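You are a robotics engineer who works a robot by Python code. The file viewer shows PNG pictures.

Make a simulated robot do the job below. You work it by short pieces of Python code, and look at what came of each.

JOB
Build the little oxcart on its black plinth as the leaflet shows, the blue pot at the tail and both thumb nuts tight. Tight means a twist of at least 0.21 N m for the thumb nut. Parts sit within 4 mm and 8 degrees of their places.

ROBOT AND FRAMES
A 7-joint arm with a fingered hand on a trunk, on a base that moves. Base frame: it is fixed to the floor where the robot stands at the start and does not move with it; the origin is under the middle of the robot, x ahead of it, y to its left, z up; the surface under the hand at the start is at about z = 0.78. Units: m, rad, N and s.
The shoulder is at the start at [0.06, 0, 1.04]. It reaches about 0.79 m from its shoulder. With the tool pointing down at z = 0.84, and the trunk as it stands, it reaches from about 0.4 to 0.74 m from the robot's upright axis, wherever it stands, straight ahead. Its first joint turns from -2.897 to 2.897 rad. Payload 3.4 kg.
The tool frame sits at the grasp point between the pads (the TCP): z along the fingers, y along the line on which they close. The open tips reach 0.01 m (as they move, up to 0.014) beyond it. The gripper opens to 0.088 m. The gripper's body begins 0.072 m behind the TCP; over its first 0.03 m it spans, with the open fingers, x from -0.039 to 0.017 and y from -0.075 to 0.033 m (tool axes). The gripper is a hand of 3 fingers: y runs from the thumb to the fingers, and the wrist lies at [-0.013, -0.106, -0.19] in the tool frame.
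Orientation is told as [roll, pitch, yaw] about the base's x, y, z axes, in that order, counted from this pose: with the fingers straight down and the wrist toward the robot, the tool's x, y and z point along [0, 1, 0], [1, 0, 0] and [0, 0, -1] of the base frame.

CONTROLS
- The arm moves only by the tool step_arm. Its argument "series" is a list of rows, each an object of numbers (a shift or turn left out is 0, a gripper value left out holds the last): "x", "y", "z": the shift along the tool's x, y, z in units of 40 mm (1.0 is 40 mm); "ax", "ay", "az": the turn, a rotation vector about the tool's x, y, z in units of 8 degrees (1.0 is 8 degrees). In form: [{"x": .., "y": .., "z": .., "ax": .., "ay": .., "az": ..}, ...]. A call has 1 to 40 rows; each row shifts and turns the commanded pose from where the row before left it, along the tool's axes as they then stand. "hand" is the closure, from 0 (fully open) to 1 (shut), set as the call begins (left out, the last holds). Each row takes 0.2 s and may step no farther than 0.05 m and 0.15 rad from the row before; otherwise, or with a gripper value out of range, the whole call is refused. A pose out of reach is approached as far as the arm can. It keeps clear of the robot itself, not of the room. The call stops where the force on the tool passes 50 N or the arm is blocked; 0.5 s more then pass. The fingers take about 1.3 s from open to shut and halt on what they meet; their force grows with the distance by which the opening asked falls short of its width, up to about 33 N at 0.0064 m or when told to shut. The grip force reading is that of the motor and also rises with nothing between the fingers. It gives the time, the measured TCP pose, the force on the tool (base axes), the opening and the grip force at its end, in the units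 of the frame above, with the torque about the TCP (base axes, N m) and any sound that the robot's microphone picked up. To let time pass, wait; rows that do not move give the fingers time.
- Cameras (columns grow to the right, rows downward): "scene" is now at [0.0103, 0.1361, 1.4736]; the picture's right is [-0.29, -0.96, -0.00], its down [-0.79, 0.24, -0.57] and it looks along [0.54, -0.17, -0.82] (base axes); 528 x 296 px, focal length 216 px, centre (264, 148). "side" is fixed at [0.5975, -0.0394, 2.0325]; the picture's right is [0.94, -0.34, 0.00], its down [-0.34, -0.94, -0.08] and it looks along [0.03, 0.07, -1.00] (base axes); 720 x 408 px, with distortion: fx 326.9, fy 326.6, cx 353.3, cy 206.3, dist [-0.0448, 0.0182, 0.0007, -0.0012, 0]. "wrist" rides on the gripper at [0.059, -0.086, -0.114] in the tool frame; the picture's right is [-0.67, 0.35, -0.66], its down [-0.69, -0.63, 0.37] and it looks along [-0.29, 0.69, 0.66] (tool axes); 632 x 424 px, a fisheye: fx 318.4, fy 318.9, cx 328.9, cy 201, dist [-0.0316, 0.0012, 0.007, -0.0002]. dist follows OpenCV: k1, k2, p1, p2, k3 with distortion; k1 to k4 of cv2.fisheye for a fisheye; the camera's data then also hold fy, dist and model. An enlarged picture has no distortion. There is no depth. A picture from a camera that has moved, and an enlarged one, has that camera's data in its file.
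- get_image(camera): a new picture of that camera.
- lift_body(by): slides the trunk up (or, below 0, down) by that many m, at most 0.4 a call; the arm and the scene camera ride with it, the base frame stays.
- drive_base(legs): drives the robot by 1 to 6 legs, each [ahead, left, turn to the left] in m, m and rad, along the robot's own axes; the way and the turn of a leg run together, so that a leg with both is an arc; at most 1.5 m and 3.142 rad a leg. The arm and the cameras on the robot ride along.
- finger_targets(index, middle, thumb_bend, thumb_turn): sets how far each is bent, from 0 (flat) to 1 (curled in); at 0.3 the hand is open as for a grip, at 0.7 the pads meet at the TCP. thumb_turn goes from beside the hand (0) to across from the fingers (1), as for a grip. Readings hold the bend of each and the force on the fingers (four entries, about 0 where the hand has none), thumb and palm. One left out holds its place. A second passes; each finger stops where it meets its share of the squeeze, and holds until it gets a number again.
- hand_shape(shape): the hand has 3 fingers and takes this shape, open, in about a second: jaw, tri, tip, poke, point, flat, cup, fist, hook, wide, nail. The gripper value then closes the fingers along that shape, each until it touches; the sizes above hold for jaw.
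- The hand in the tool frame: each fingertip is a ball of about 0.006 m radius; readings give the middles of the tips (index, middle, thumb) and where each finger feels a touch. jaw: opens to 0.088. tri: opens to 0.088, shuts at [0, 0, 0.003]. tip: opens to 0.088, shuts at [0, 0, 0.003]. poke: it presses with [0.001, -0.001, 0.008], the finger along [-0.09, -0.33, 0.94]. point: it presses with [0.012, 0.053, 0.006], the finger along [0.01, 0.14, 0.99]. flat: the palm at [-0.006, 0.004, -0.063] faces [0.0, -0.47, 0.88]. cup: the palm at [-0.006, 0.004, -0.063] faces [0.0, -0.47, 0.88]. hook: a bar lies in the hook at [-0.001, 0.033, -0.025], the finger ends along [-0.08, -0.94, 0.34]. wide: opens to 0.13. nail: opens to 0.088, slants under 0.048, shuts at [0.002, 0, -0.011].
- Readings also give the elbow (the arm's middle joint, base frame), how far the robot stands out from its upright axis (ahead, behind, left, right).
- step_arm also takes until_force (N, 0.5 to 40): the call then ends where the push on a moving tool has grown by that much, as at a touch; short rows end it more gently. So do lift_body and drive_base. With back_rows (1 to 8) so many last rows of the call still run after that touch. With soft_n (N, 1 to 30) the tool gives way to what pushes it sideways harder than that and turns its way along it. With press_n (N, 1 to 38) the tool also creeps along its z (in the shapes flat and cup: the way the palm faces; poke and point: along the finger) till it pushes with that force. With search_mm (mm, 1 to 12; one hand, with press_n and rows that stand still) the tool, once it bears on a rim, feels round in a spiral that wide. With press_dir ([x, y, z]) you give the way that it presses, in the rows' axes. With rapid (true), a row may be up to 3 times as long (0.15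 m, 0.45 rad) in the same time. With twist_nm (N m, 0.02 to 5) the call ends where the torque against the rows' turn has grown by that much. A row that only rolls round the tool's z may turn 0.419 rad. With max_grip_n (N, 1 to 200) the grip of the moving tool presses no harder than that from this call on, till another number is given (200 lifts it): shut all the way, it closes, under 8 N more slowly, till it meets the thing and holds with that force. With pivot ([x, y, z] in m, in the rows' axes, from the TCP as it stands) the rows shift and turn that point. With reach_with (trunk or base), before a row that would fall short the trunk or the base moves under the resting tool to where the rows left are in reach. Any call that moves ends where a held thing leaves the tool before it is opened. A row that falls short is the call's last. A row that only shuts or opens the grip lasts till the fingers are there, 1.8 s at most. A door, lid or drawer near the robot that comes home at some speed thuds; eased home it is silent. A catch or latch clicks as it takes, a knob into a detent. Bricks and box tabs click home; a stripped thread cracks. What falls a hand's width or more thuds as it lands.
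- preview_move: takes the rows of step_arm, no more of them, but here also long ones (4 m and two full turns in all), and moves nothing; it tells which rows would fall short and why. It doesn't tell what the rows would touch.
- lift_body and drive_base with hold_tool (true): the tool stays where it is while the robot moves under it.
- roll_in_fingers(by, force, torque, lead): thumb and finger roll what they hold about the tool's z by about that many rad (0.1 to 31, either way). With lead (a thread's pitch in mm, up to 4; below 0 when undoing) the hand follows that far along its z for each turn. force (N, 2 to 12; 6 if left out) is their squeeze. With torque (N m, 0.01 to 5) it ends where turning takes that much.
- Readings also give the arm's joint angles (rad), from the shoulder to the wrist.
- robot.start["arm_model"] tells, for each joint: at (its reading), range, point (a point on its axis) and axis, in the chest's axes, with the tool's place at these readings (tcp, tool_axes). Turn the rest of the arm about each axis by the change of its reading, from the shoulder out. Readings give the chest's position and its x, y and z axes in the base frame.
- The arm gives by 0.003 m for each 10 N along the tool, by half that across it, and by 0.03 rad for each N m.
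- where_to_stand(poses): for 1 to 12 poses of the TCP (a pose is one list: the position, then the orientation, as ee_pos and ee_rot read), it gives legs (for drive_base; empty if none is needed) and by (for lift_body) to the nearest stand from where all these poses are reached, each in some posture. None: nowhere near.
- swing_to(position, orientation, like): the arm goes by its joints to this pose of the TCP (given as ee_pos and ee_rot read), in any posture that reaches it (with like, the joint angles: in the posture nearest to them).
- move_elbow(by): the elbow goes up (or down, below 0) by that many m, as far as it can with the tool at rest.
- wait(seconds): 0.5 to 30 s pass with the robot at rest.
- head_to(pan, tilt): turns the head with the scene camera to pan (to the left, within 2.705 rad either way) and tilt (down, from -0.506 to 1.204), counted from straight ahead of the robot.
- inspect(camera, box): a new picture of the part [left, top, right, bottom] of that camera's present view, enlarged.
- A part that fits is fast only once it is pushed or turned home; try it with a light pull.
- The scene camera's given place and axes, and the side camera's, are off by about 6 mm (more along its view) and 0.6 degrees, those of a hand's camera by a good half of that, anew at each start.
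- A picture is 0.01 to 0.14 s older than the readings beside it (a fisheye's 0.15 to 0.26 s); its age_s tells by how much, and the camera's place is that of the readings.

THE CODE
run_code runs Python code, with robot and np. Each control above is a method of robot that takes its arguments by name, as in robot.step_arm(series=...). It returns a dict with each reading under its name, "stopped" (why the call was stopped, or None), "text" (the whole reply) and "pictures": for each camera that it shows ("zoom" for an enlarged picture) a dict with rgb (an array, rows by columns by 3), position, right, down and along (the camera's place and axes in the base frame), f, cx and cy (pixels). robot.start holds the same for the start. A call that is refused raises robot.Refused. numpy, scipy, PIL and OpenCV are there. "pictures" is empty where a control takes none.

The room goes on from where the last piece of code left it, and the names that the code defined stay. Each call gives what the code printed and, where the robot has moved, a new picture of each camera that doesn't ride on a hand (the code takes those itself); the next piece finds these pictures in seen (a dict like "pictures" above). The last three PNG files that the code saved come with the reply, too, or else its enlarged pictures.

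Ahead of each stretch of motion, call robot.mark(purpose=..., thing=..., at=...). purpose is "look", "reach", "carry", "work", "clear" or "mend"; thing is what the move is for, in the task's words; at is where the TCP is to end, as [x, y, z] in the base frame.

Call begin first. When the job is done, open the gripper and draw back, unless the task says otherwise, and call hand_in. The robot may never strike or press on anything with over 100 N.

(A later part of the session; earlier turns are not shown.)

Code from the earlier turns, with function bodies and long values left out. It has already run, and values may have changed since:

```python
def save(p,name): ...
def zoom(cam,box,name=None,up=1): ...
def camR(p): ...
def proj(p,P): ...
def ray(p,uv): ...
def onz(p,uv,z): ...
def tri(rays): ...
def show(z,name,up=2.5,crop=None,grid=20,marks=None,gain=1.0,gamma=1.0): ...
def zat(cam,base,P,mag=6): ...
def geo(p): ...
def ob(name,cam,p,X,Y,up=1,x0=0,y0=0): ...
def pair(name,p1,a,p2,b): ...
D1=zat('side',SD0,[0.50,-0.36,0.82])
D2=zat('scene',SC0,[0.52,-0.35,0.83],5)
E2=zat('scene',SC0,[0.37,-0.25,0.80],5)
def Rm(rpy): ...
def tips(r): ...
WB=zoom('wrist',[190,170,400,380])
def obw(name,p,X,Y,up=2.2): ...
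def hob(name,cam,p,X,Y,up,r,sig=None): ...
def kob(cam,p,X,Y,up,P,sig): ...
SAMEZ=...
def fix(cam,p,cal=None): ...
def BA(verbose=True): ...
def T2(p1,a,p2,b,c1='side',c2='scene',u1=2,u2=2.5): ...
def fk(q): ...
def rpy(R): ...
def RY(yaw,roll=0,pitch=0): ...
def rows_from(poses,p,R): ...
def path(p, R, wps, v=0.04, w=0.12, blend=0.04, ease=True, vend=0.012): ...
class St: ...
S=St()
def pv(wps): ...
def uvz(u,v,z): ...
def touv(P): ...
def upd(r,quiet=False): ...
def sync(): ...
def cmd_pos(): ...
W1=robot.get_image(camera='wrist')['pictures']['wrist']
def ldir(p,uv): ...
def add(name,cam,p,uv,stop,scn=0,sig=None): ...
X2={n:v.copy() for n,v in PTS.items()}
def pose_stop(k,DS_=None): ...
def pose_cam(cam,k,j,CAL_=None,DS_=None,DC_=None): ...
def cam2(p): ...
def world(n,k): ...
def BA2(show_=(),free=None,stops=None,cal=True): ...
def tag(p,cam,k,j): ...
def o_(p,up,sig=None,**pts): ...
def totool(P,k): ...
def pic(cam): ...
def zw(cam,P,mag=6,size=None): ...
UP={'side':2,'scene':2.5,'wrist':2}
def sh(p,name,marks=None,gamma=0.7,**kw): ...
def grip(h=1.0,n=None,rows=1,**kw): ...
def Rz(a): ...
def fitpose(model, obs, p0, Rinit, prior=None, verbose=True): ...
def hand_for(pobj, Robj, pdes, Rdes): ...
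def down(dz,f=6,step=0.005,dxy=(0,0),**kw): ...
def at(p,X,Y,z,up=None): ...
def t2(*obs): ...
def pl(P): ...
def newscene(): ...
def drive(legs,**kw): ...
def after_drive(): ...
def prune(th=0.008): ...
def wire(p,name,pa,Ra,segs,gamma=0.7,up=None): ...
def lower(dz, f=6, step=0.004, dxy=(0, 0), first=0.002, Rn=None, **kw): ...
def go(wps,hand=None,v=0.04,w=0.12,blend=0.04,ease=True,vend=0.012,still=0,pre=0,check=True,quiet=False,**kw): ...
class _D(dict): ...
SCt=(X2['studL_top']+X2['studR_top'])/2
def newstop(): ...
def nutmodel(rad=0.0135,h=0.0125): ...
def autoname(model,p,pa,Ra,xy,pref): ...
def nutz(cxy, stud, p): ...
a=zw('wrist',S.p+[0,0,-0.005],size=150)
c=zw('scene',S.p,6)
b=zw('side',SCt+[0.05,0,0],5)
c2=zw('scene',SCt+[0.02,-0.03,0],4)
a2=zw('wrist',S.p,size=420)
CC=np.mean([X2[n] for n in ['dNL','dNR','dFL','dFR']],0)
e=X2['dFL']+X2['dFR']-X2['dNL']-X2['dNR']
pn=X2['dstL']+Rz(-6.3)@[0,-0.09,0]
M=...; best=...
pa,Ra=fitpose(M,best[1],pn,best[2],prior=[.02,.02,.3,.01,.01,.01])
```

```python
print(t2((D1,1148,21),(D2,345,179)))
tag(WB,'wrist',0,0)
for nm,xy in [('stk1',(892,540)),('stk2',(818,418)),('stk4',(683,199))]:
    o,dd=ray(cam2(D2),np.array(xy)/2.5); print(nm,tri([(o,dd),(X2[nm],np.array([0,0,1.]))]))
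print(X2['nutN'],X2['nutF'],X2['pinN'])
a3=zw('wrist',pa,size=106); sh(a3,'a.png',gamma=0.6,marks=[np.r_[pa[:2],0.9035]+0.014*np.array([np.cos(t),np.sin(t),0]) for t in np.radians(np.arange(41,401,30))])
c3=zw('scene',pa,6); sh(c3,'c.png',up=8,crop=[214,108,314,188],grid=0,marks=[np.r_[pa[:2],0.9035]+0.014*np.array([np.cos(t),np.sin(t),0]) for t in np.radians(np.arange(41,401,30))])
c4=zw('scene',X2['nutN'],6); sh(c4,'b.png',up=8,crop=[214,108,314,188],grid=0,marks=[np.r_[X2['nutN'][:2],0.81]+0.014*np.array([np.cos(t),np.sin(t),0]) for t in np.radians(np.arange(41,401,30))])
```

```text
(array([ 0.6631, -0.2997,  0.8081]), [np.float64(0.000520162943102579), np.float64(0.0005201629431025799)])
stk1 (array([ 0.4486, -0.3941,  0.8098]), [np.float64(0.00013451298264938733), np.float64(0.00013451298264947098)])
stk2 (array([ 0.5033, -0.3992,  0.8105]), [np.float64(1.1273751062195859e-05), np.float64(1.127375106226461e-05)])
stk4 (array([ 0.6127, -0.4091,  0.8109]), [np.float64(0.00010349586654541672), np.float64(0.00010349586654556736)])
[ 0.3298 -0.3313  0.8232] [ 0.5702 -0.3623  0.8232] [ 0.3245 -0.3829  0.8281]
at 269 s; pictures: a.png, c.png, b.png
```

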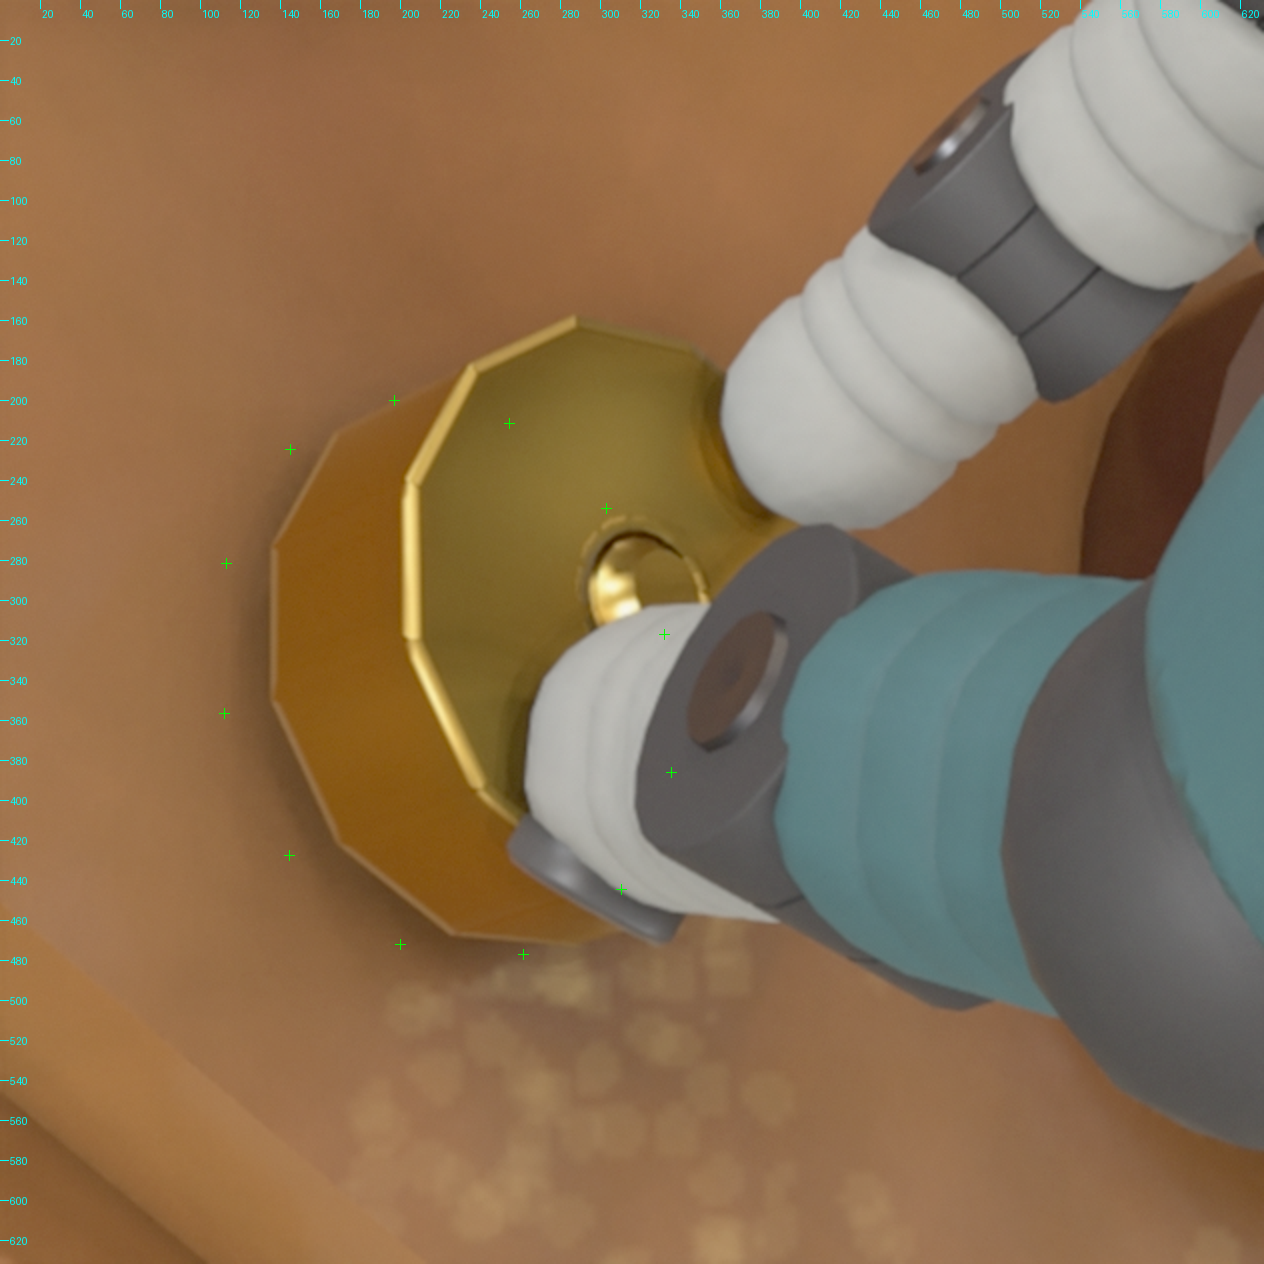

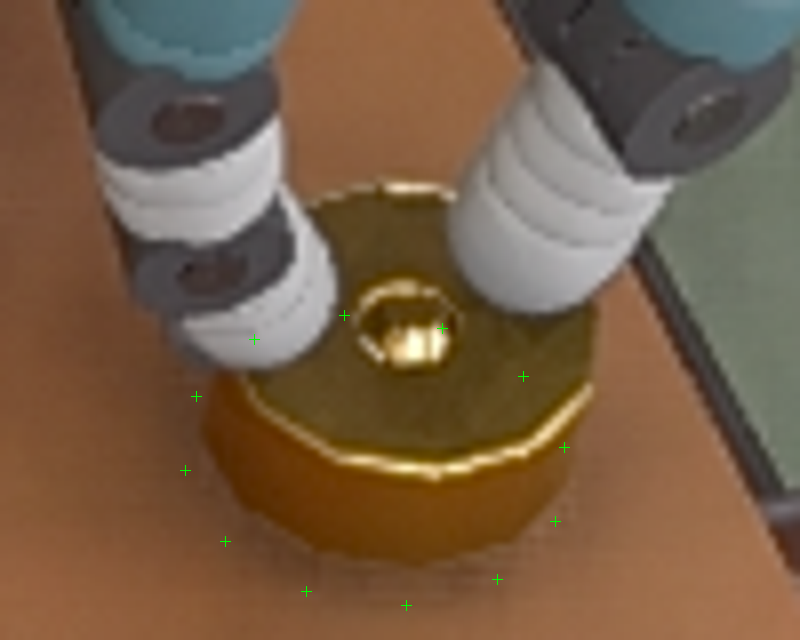

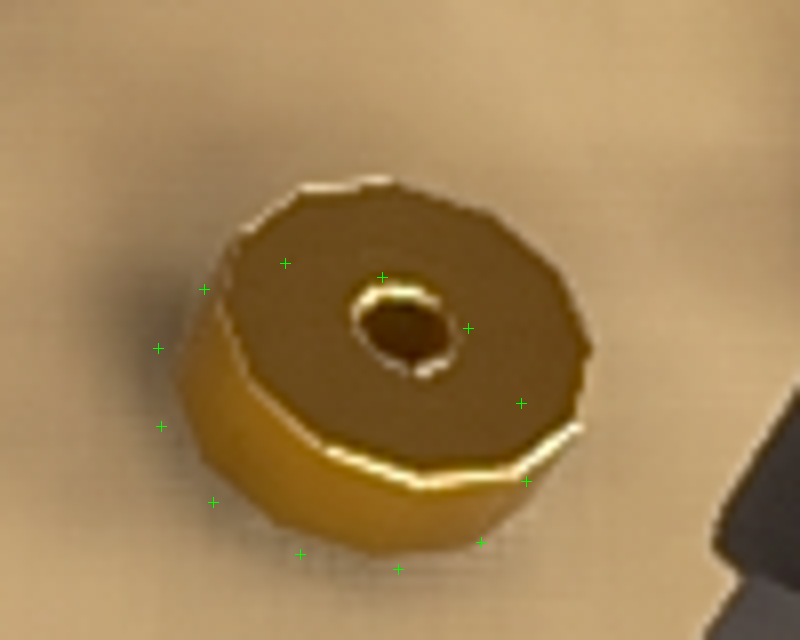

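```python
e1=zw('scene',[0.28,-0.30,0.80],6); sh(e1,'a.png',gamma=0.9)
e2=zw('scene',[0.62,-0.33,0.82],6); sh(e2,'b.png',gamma=0.9)
e3=zw('side',[0.35,-0.33,0.81],6); sh(e3,'c.png',gamma=0.9)
B_=at(E2,857,623,0.7800); o,dd=ray(cam2(E2),np.array([885,578])/2.5); print(B_,tri([(o,dd),(B_,np.array([0,0,1.]))]))
B_=at(D2,330,241,0.7800); o,dd=ray(cam2(D2),np.array([345,180])/2.5); print(B_,tri([(o,dd),(B_,np.array([0,0,1.]))]))
print(X2['leafbase_FR'],X2['bed_hL'],X2['pole_hR'])
```

```text
[ 0.2855 -0.2664  0.78  ] (array([ 0.2856, -0.2663,  0.8062]), [np.float64(0.0001181218975326958), np.float64(0.00011812189753264741)])
[ 0.6611 -0.2989  0.78  ] (array([ 0.661 , -0.2989,  0.8096]), [np.float64(7.108502358170395e-05), np.float64(7.108502358186811e-05)])
[0.5835 0.2292 0.7828] [0.5936 0.1574 0.7943] [ 0.3282 -0.0806  0.7938]
at 269 s; pictures: a.png, b.png, c.png
```

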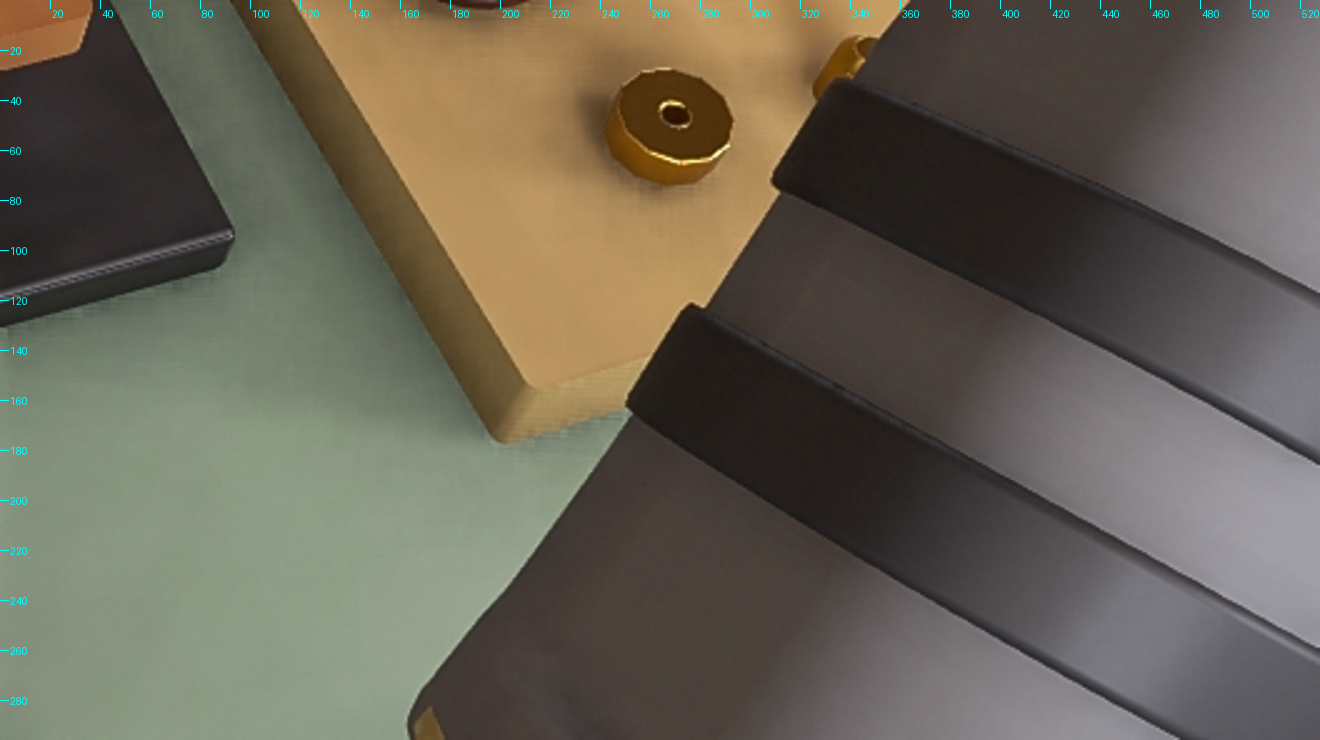

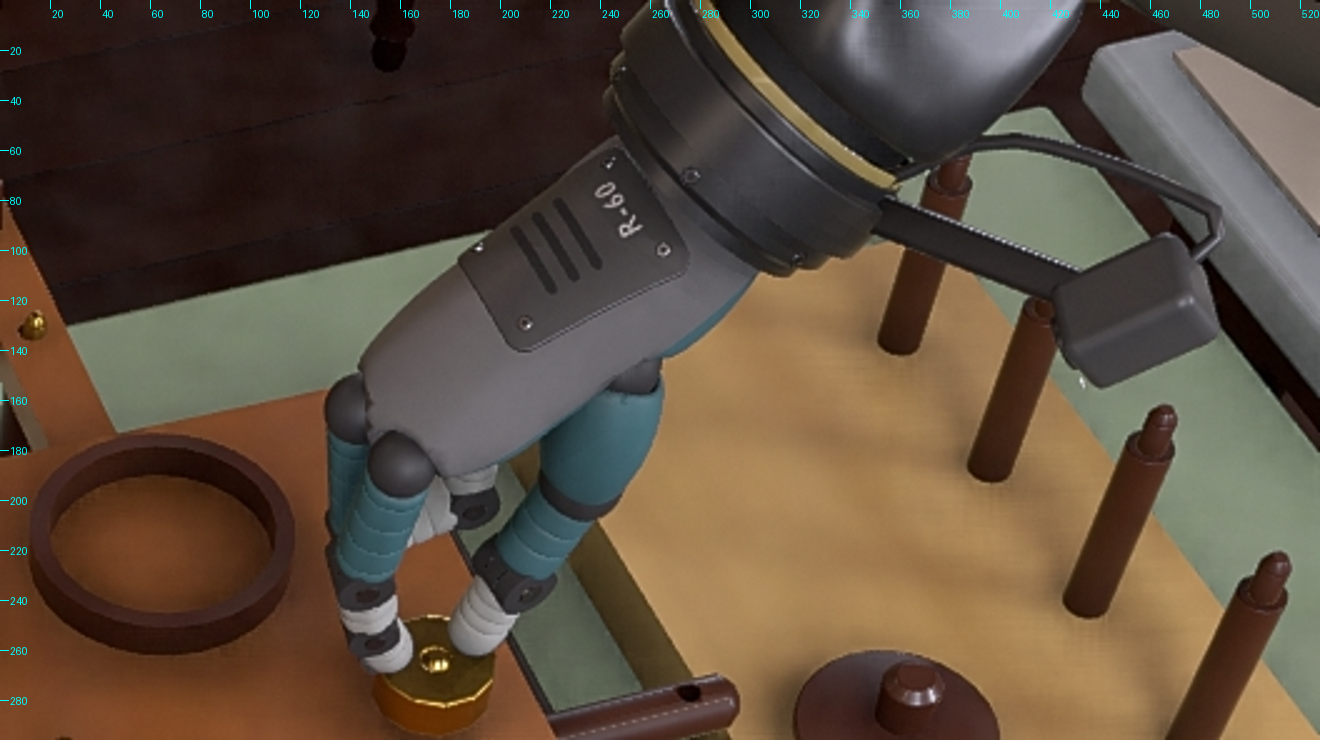

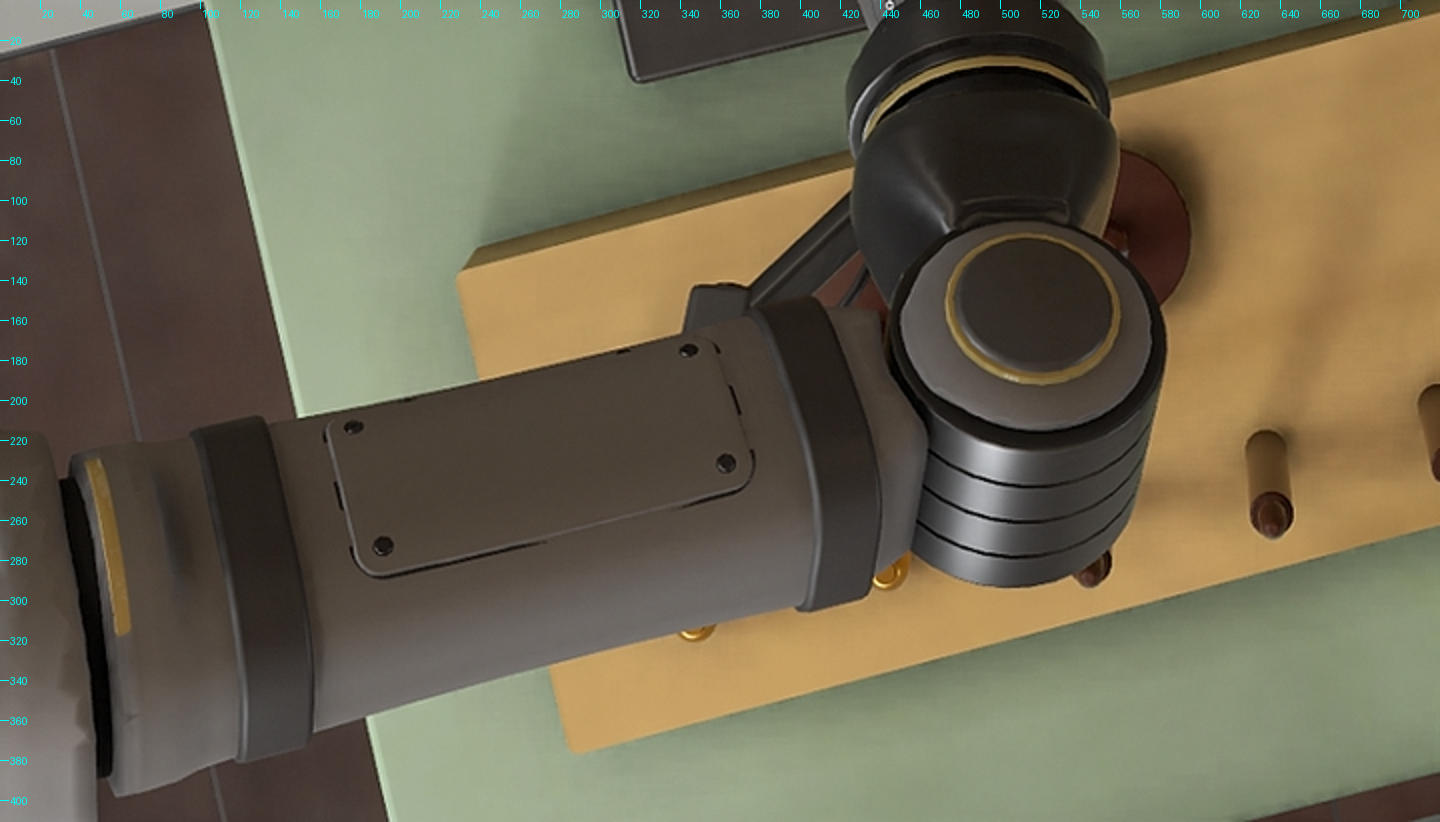

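```python
NR=np.array([0.4758,-0.1644,0.9186])
robot.mark(purpose='mend',thing='thumb nut',at=[NR[0],NR[1],0.9155])
r=grip(0.56)
after_drive()
Rg=RY(86); g=np.r_[NR[:2],0.9158]-Rg@[0,0.0007,0]
r=go([(np.r_[g[:2],S.p[2]-0.003],Rg),(g,Rg)],v=0.004,w=0.03,ease=False,blend=0.002,still=1)
newstop()
a=zw('wrist',S.p+[0,0,-0.005],size=150); sh(a,'a.png',marks=[NR]+list(S.p+np.array(r['fingertips'])@S.R.T))
c=zw('scene',S.p+[0,0,0.03],6); sh(c,'c.png',marks=[NR,X2['dFL'],world('T_screw1',S.k),world('T_screw2',S.k)])
```

```text
t 270.6 stop None pos [0.478, -0.1675, 0.9268] rot [-0.6 -1.5 83.8] F [0.2, -0.5, -0.3] T [-0.01, 0.03, -0.03] gap 0.0392 grip 0.1
  q [1.143, 0.801, 0.918, 1.48, 0.03, 1.335, -1.904] ff [0.0, 0.0, 0.1, 0.0, 0.0, 0.1] tips [[0.0006, 0.0261, 0.0039], [-0.007, -0.0031, -0.0394], [-0.0001, -0.0269, 0.002]] chest [0.0392, -0.0038, 1.0392]
  > mean force: [0.99, -0.19, 0.32]
  > joints allow a turn about the tool's z of: [1.745, -1.571]
cmd [ 0.4773 -0.1656  0.9279] [-0.5261 -1.6018 83.9618]
t 271.9 stop None pos [0.4757, -0.166, 0.9146] rot [-0.1 -0.2 86.2] F [-0.5, -0.3, 0.6] T [0.0, 0.02, -0.01] gap 0.0385 grip 0.0
  q [1.117, 0.819, 0.901, 1.48, -0.007, 1.332, -1.923] ff [0.0, 0.0, 0.0, 0.1, 0.1, 0.0] tips [[0.0006, 0.0261, 0.0039], [-0.007, -0.0031, -0.0394], [0.0005, -0.0257, 0.0031]] chest [0.0393, -0.0038, 1.0392]
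  > joints allow a turn about the tool's z of: [1.745, -1.571]
at 272 s; pictures: scene, side, a.png, c.png
```

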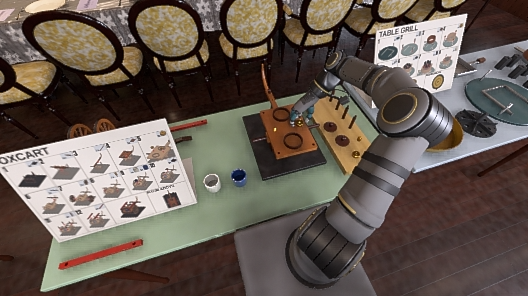

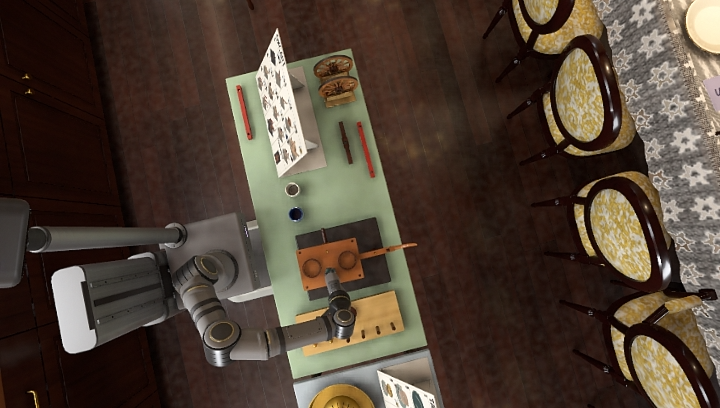

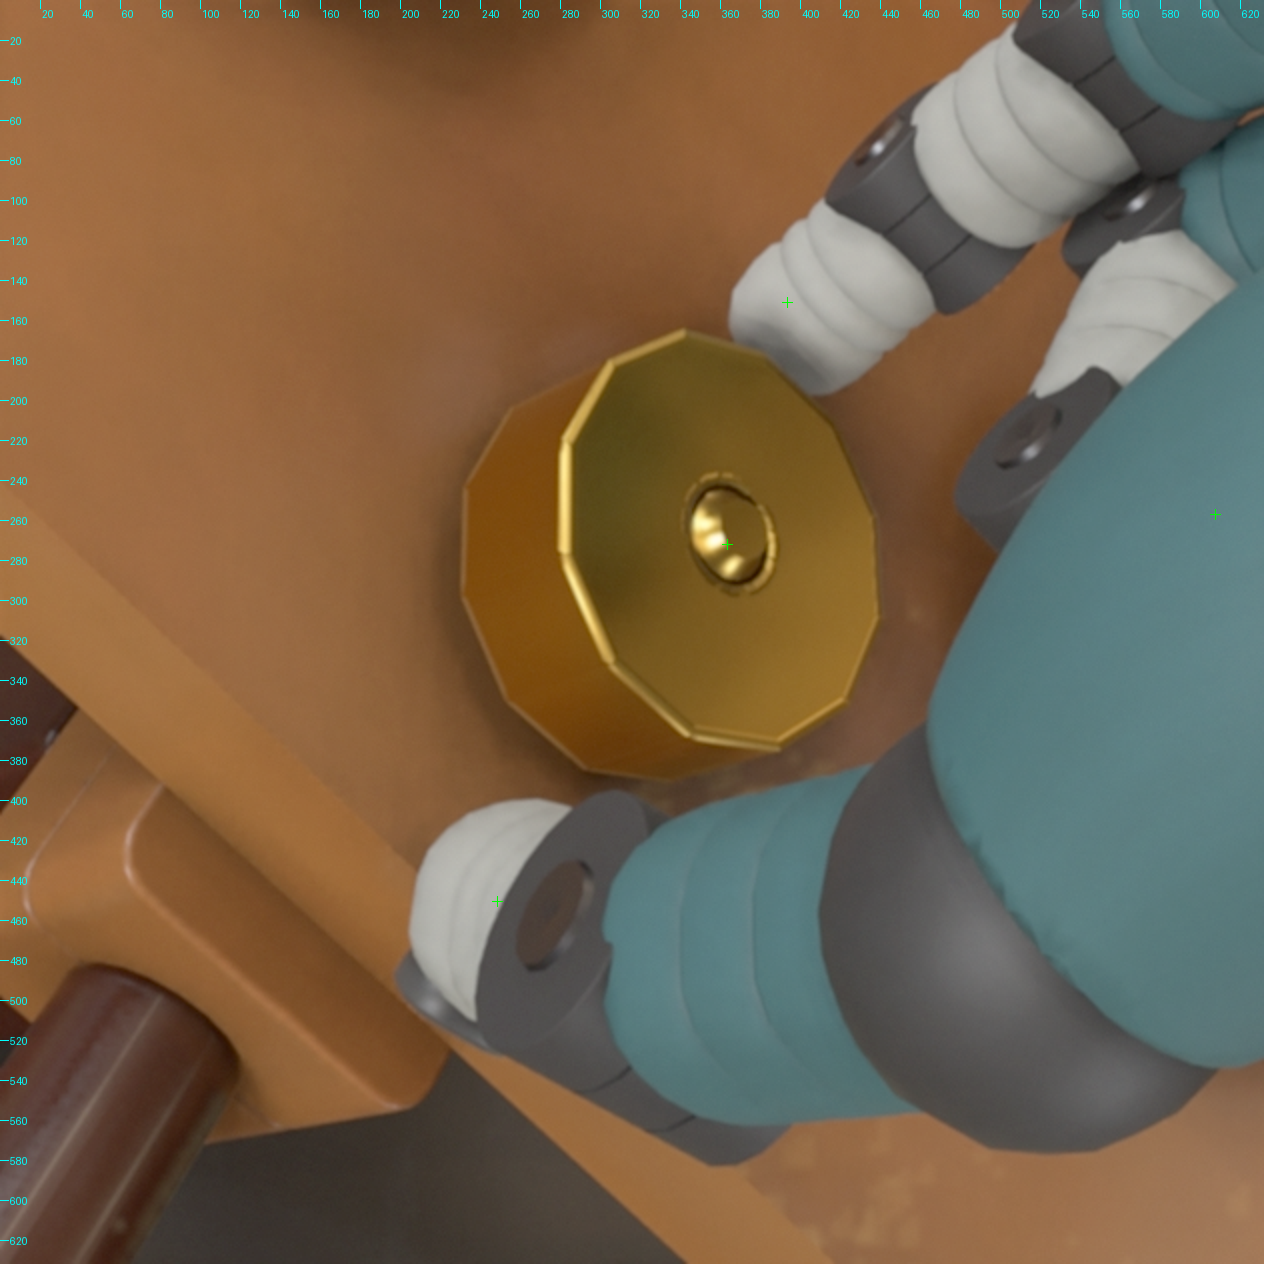

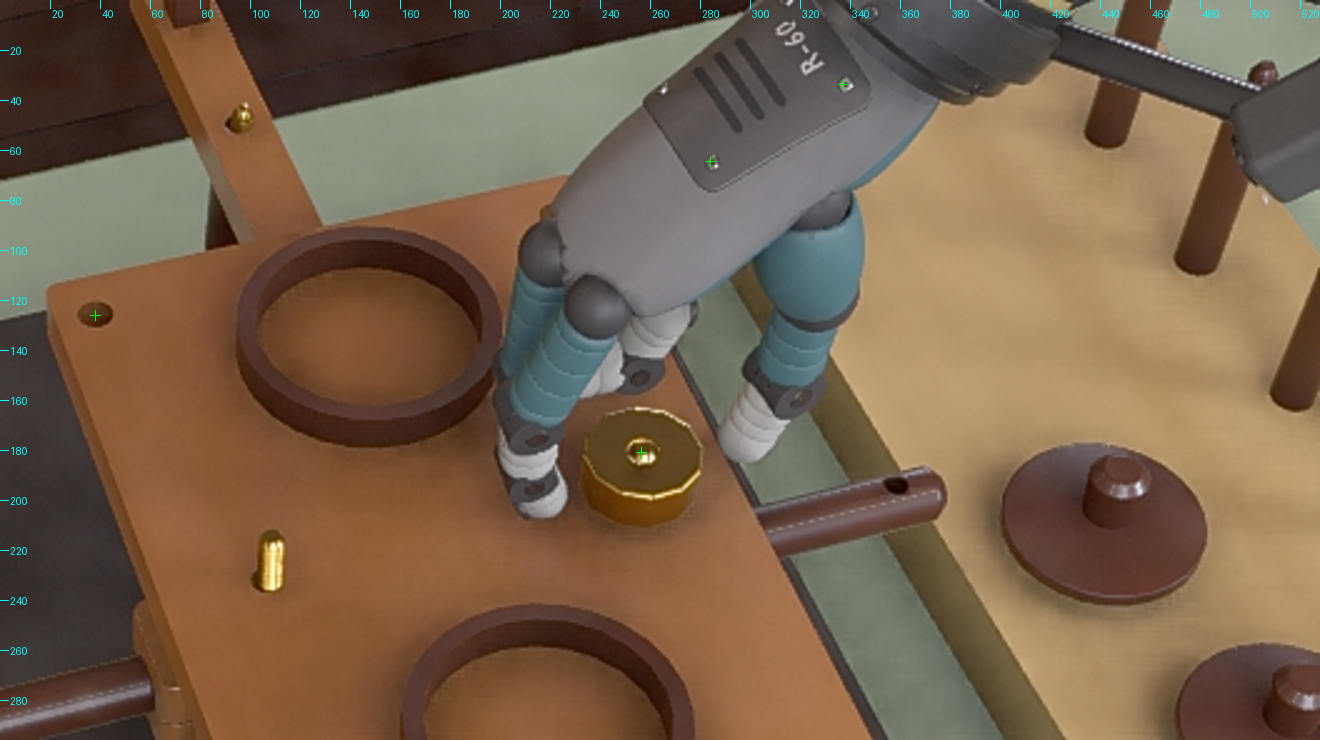

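```python
def vertices_angle(p,pts,z,cxy):
    cc=at(p,*cxy,z); vs=np.array([at(p,*uv,z) for uv in pts]); an=np.degrees(np.arctan2(*(vs-cc)[:,[1,0]].T))
    return (np.degrees(np.angle(np.exp(1j*np.radians(an*12)).mean()))/12)%30
print('angle',vertices_angle(a,[(685,333),(611,363),(566,440),(565,553),(611,662),(692,737),(779,746),(846,700),(878,615)],0.9184,(729,533)))
robot.mark(purpose='work',thing='thumb nut',at=S.p.tolist())
r=grip(1.0,22,rows=3)
def torque_mean(n=6):
    return np.mean([robot.step_arm(series=[dict(x=0.)])['torque'] for i in range(n)],0)
r=upd(robot.step_arm(series=[dict(az=0.6/8)]*25,twist_nm=0.27))
after_drive(); newstop()
a=zw('wrist',S.p+[0,0,-0.005],size=150); sh(a,'a.png',marks=[NR])
```

```text
angle 11.162172091891533
t 273.6 stop None pos [0.4783, -0.1648, 0.9155] rot [-0.2 -0.1 86.2] F [0.1, 1.9, -0.4] T [0.01, 0.02, -0.04] gap 0.0169 grip 21.8
  q [1.114, 0.819, 0.901, 1.478, -0.007, 1.332, -1.922] ff [21.9, 0.1, 0.1, 0.0, 20.4, 0.1] tips [[0.0014, 0.0162, 0.0036], [-0.0072, -0.002, -0.0452], [-0.0004, -0.0156, 0.0024]] chest [0.0393, -0.0036, 1.0392]
  > mean force: [-0.34, 0.64, 0.12]
  > touch: [[0.001, 0.0139, 0.0034], -, [-0.0004, -0.0118, 0.0031]]
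  > joints allow a turn about the tool's z of: [1.745, -1.571]
t 278.8 stop stopped in row 15: the torque grew by the amount asked; the commanded pose is now the measured one pos [0.4756, -0.1649, 0.9146] rot [ 0.2  0.  78.4] F [1.3, 0.1, 0.4] T [0.06, -0.01, 0.27] gap 0.0154 grip 22.2
  q [1.154, 0.775, 0.897, 1.546, 0.045, 1.243, -1.85] ff [23.9, 0.0, 0.1, 0.0, 23.4, 0.0] tips [[-0.0001, 0.0157, 0.0041], [-0.007, -0.001, -0.0496], [-0.0012, -0.0158, 0.0012]] chest [0.0393, -0.0037, 1.0392]
  > touch: [[-0.0002, 0.0144, 0.0037], -, [0.0, -0.0133, 0.0024]]
  > joints allow a turn about the tool's z of: [1.571, -1.745]
  > stopped in row 15: the torque grew by the amount asked; the commanded pose is now the measured one
cmd [ 0.4754 -0.165   0.9154] [ 0.252  -0.04   78.0906]
at 279 s; pictures: scene, side, a.png
```

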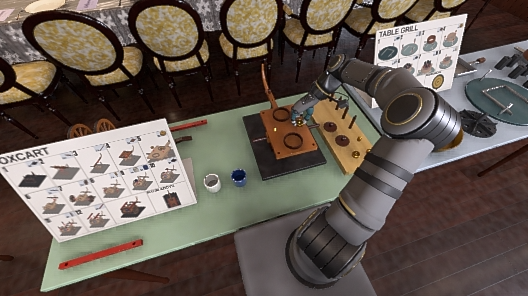

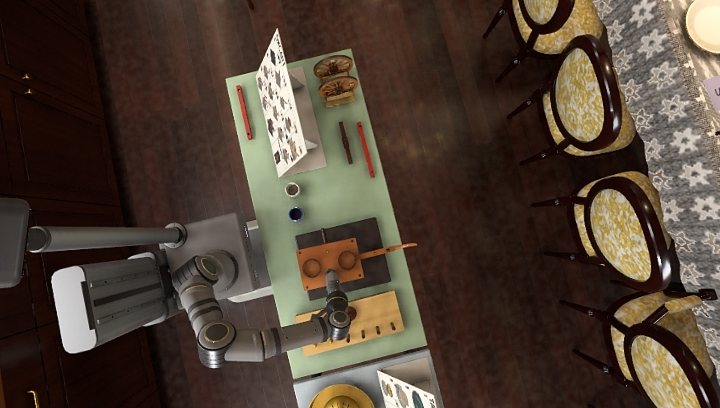

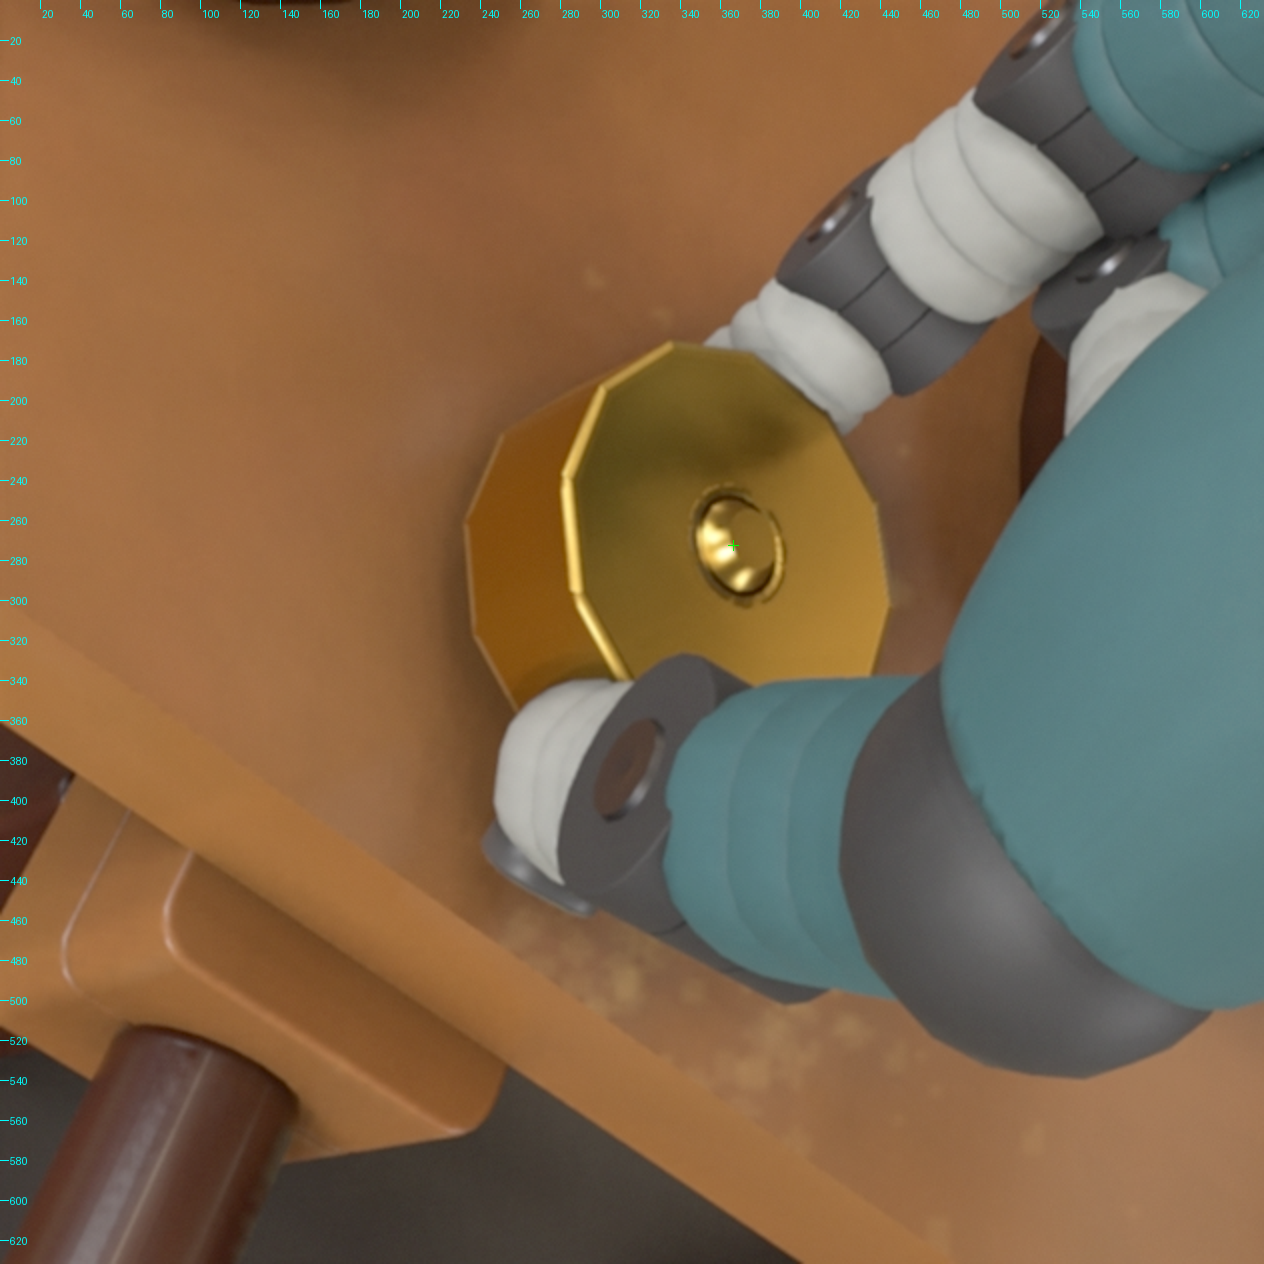

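```python
print('angle',vertices_angle(a,[(672,344),(603,389),(568,478),(577,595),(888,604),(876,506),(752,354)],0.9184,(738,544)))
T=[robot.wait(seconds=0.5)['torque'] for i in range(3)]; print(T)
```

```text
angle 10.322654400893175
[[0.04, -0.01, 0.27], [0.05, 0.01, 0.27], [0.03, 0.01, 0.27]]
at 280 s; pictures: scene, side
```

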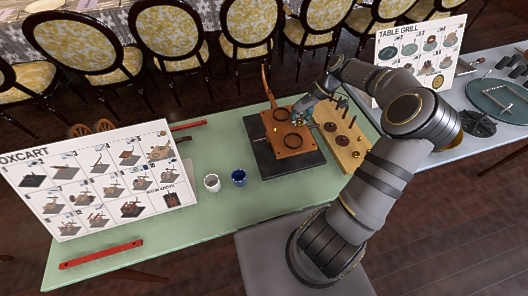

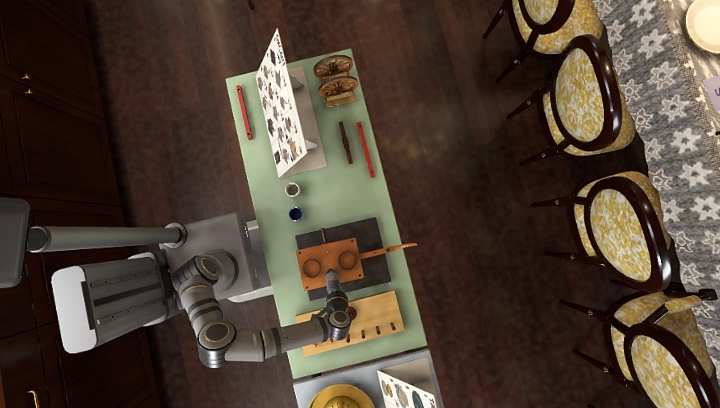

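```python
robot.mark(purpose='clear',thing='thumb nut',at=[S.p[0],S.p[1],0.955])
r=grip(0.53)
g=np.r_[X2['nutN'][:2],0.8212]; Rg=RY(0)
robot.mark(purpose='reach',thing='thumb nut',at=g.tolist())
r=go([(S.p+[0,0,0.045],None),([0.39,-0.28,0.95],RY(30)),(g+[0,0,0.075],Rg),(g+[0,0,0.022],Rg)],v=0.035,blend=0.025,vend=0.008)
newstop()
a=zw('wrist',g+[0,0,0.01],size=200); sh(a,'a.png',marks=[X2['nutN'],X2['pinN'],X2['lidN']])
b=zw('side',g+[0,0,0.05],6); sh(b,'b.png',marks=[world('T_screw1',S.k),world('T_screw2',S.k)])
print(proj(cam2(dict(W1,stop=S.k,scn=S.j)),NR))
c=zw('wrist',NR,size=60); sh(c,'c.png',gamma=0.6)
```

```text
t 281.9 stop None pos [0.4754, -0.1651, 0.9147] rot [ 0.2  0.  78.2] F [0.4, 0.0, -0.2] T [0.04, -0.02, -0.02] gap 0.0412 grip 0.1
  q [1.157, 0.771, 0.897, 1.55, 0.047, 1.237, -1.847] ff [0.1, 0.0, 0.0, 0.0, 0.0, 0.1] tips [[0.0003, 0.0264, 0.0039], [-0.0077, -0.0038, -0.0396], [0.0001, -0.0276, 0.0023]] chest [0.0392, -0.0038, 1.0392]
  > mean force: [0.59, 0.11, 0.13]
  > joints allow a turn about the tool's z of: [1.571, -1.745]
t 285.8 stop None pos [0.3297, -0.3317, 0.8457] rot [ 0.2 -0.2 -0.1] F [-0.6, 0.3, -1.1] T [0.01, 0.0, 0.03] gap 0.0406 grip 0.0
  q [1.759, 0.559, 0.719, 2.049, 0.557, 0.501, -1.726] ff [0.1, 0.0, 0.0, 0.1, 0.0, 0.0] tips [[0.0003, 0.0264, 0.0039], [-0.0077, -0.0038, -0.0396], [0.0001, -0.0276, 0.0023]] chest [0.0388, -0.0039, 1.0392]
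  > joints allow a turn about the tool's z of: [6.283, -2.793]
[305.6    -76.0776]
at 286 s; pictures: scene, side, a.png, b.png, c.png
```

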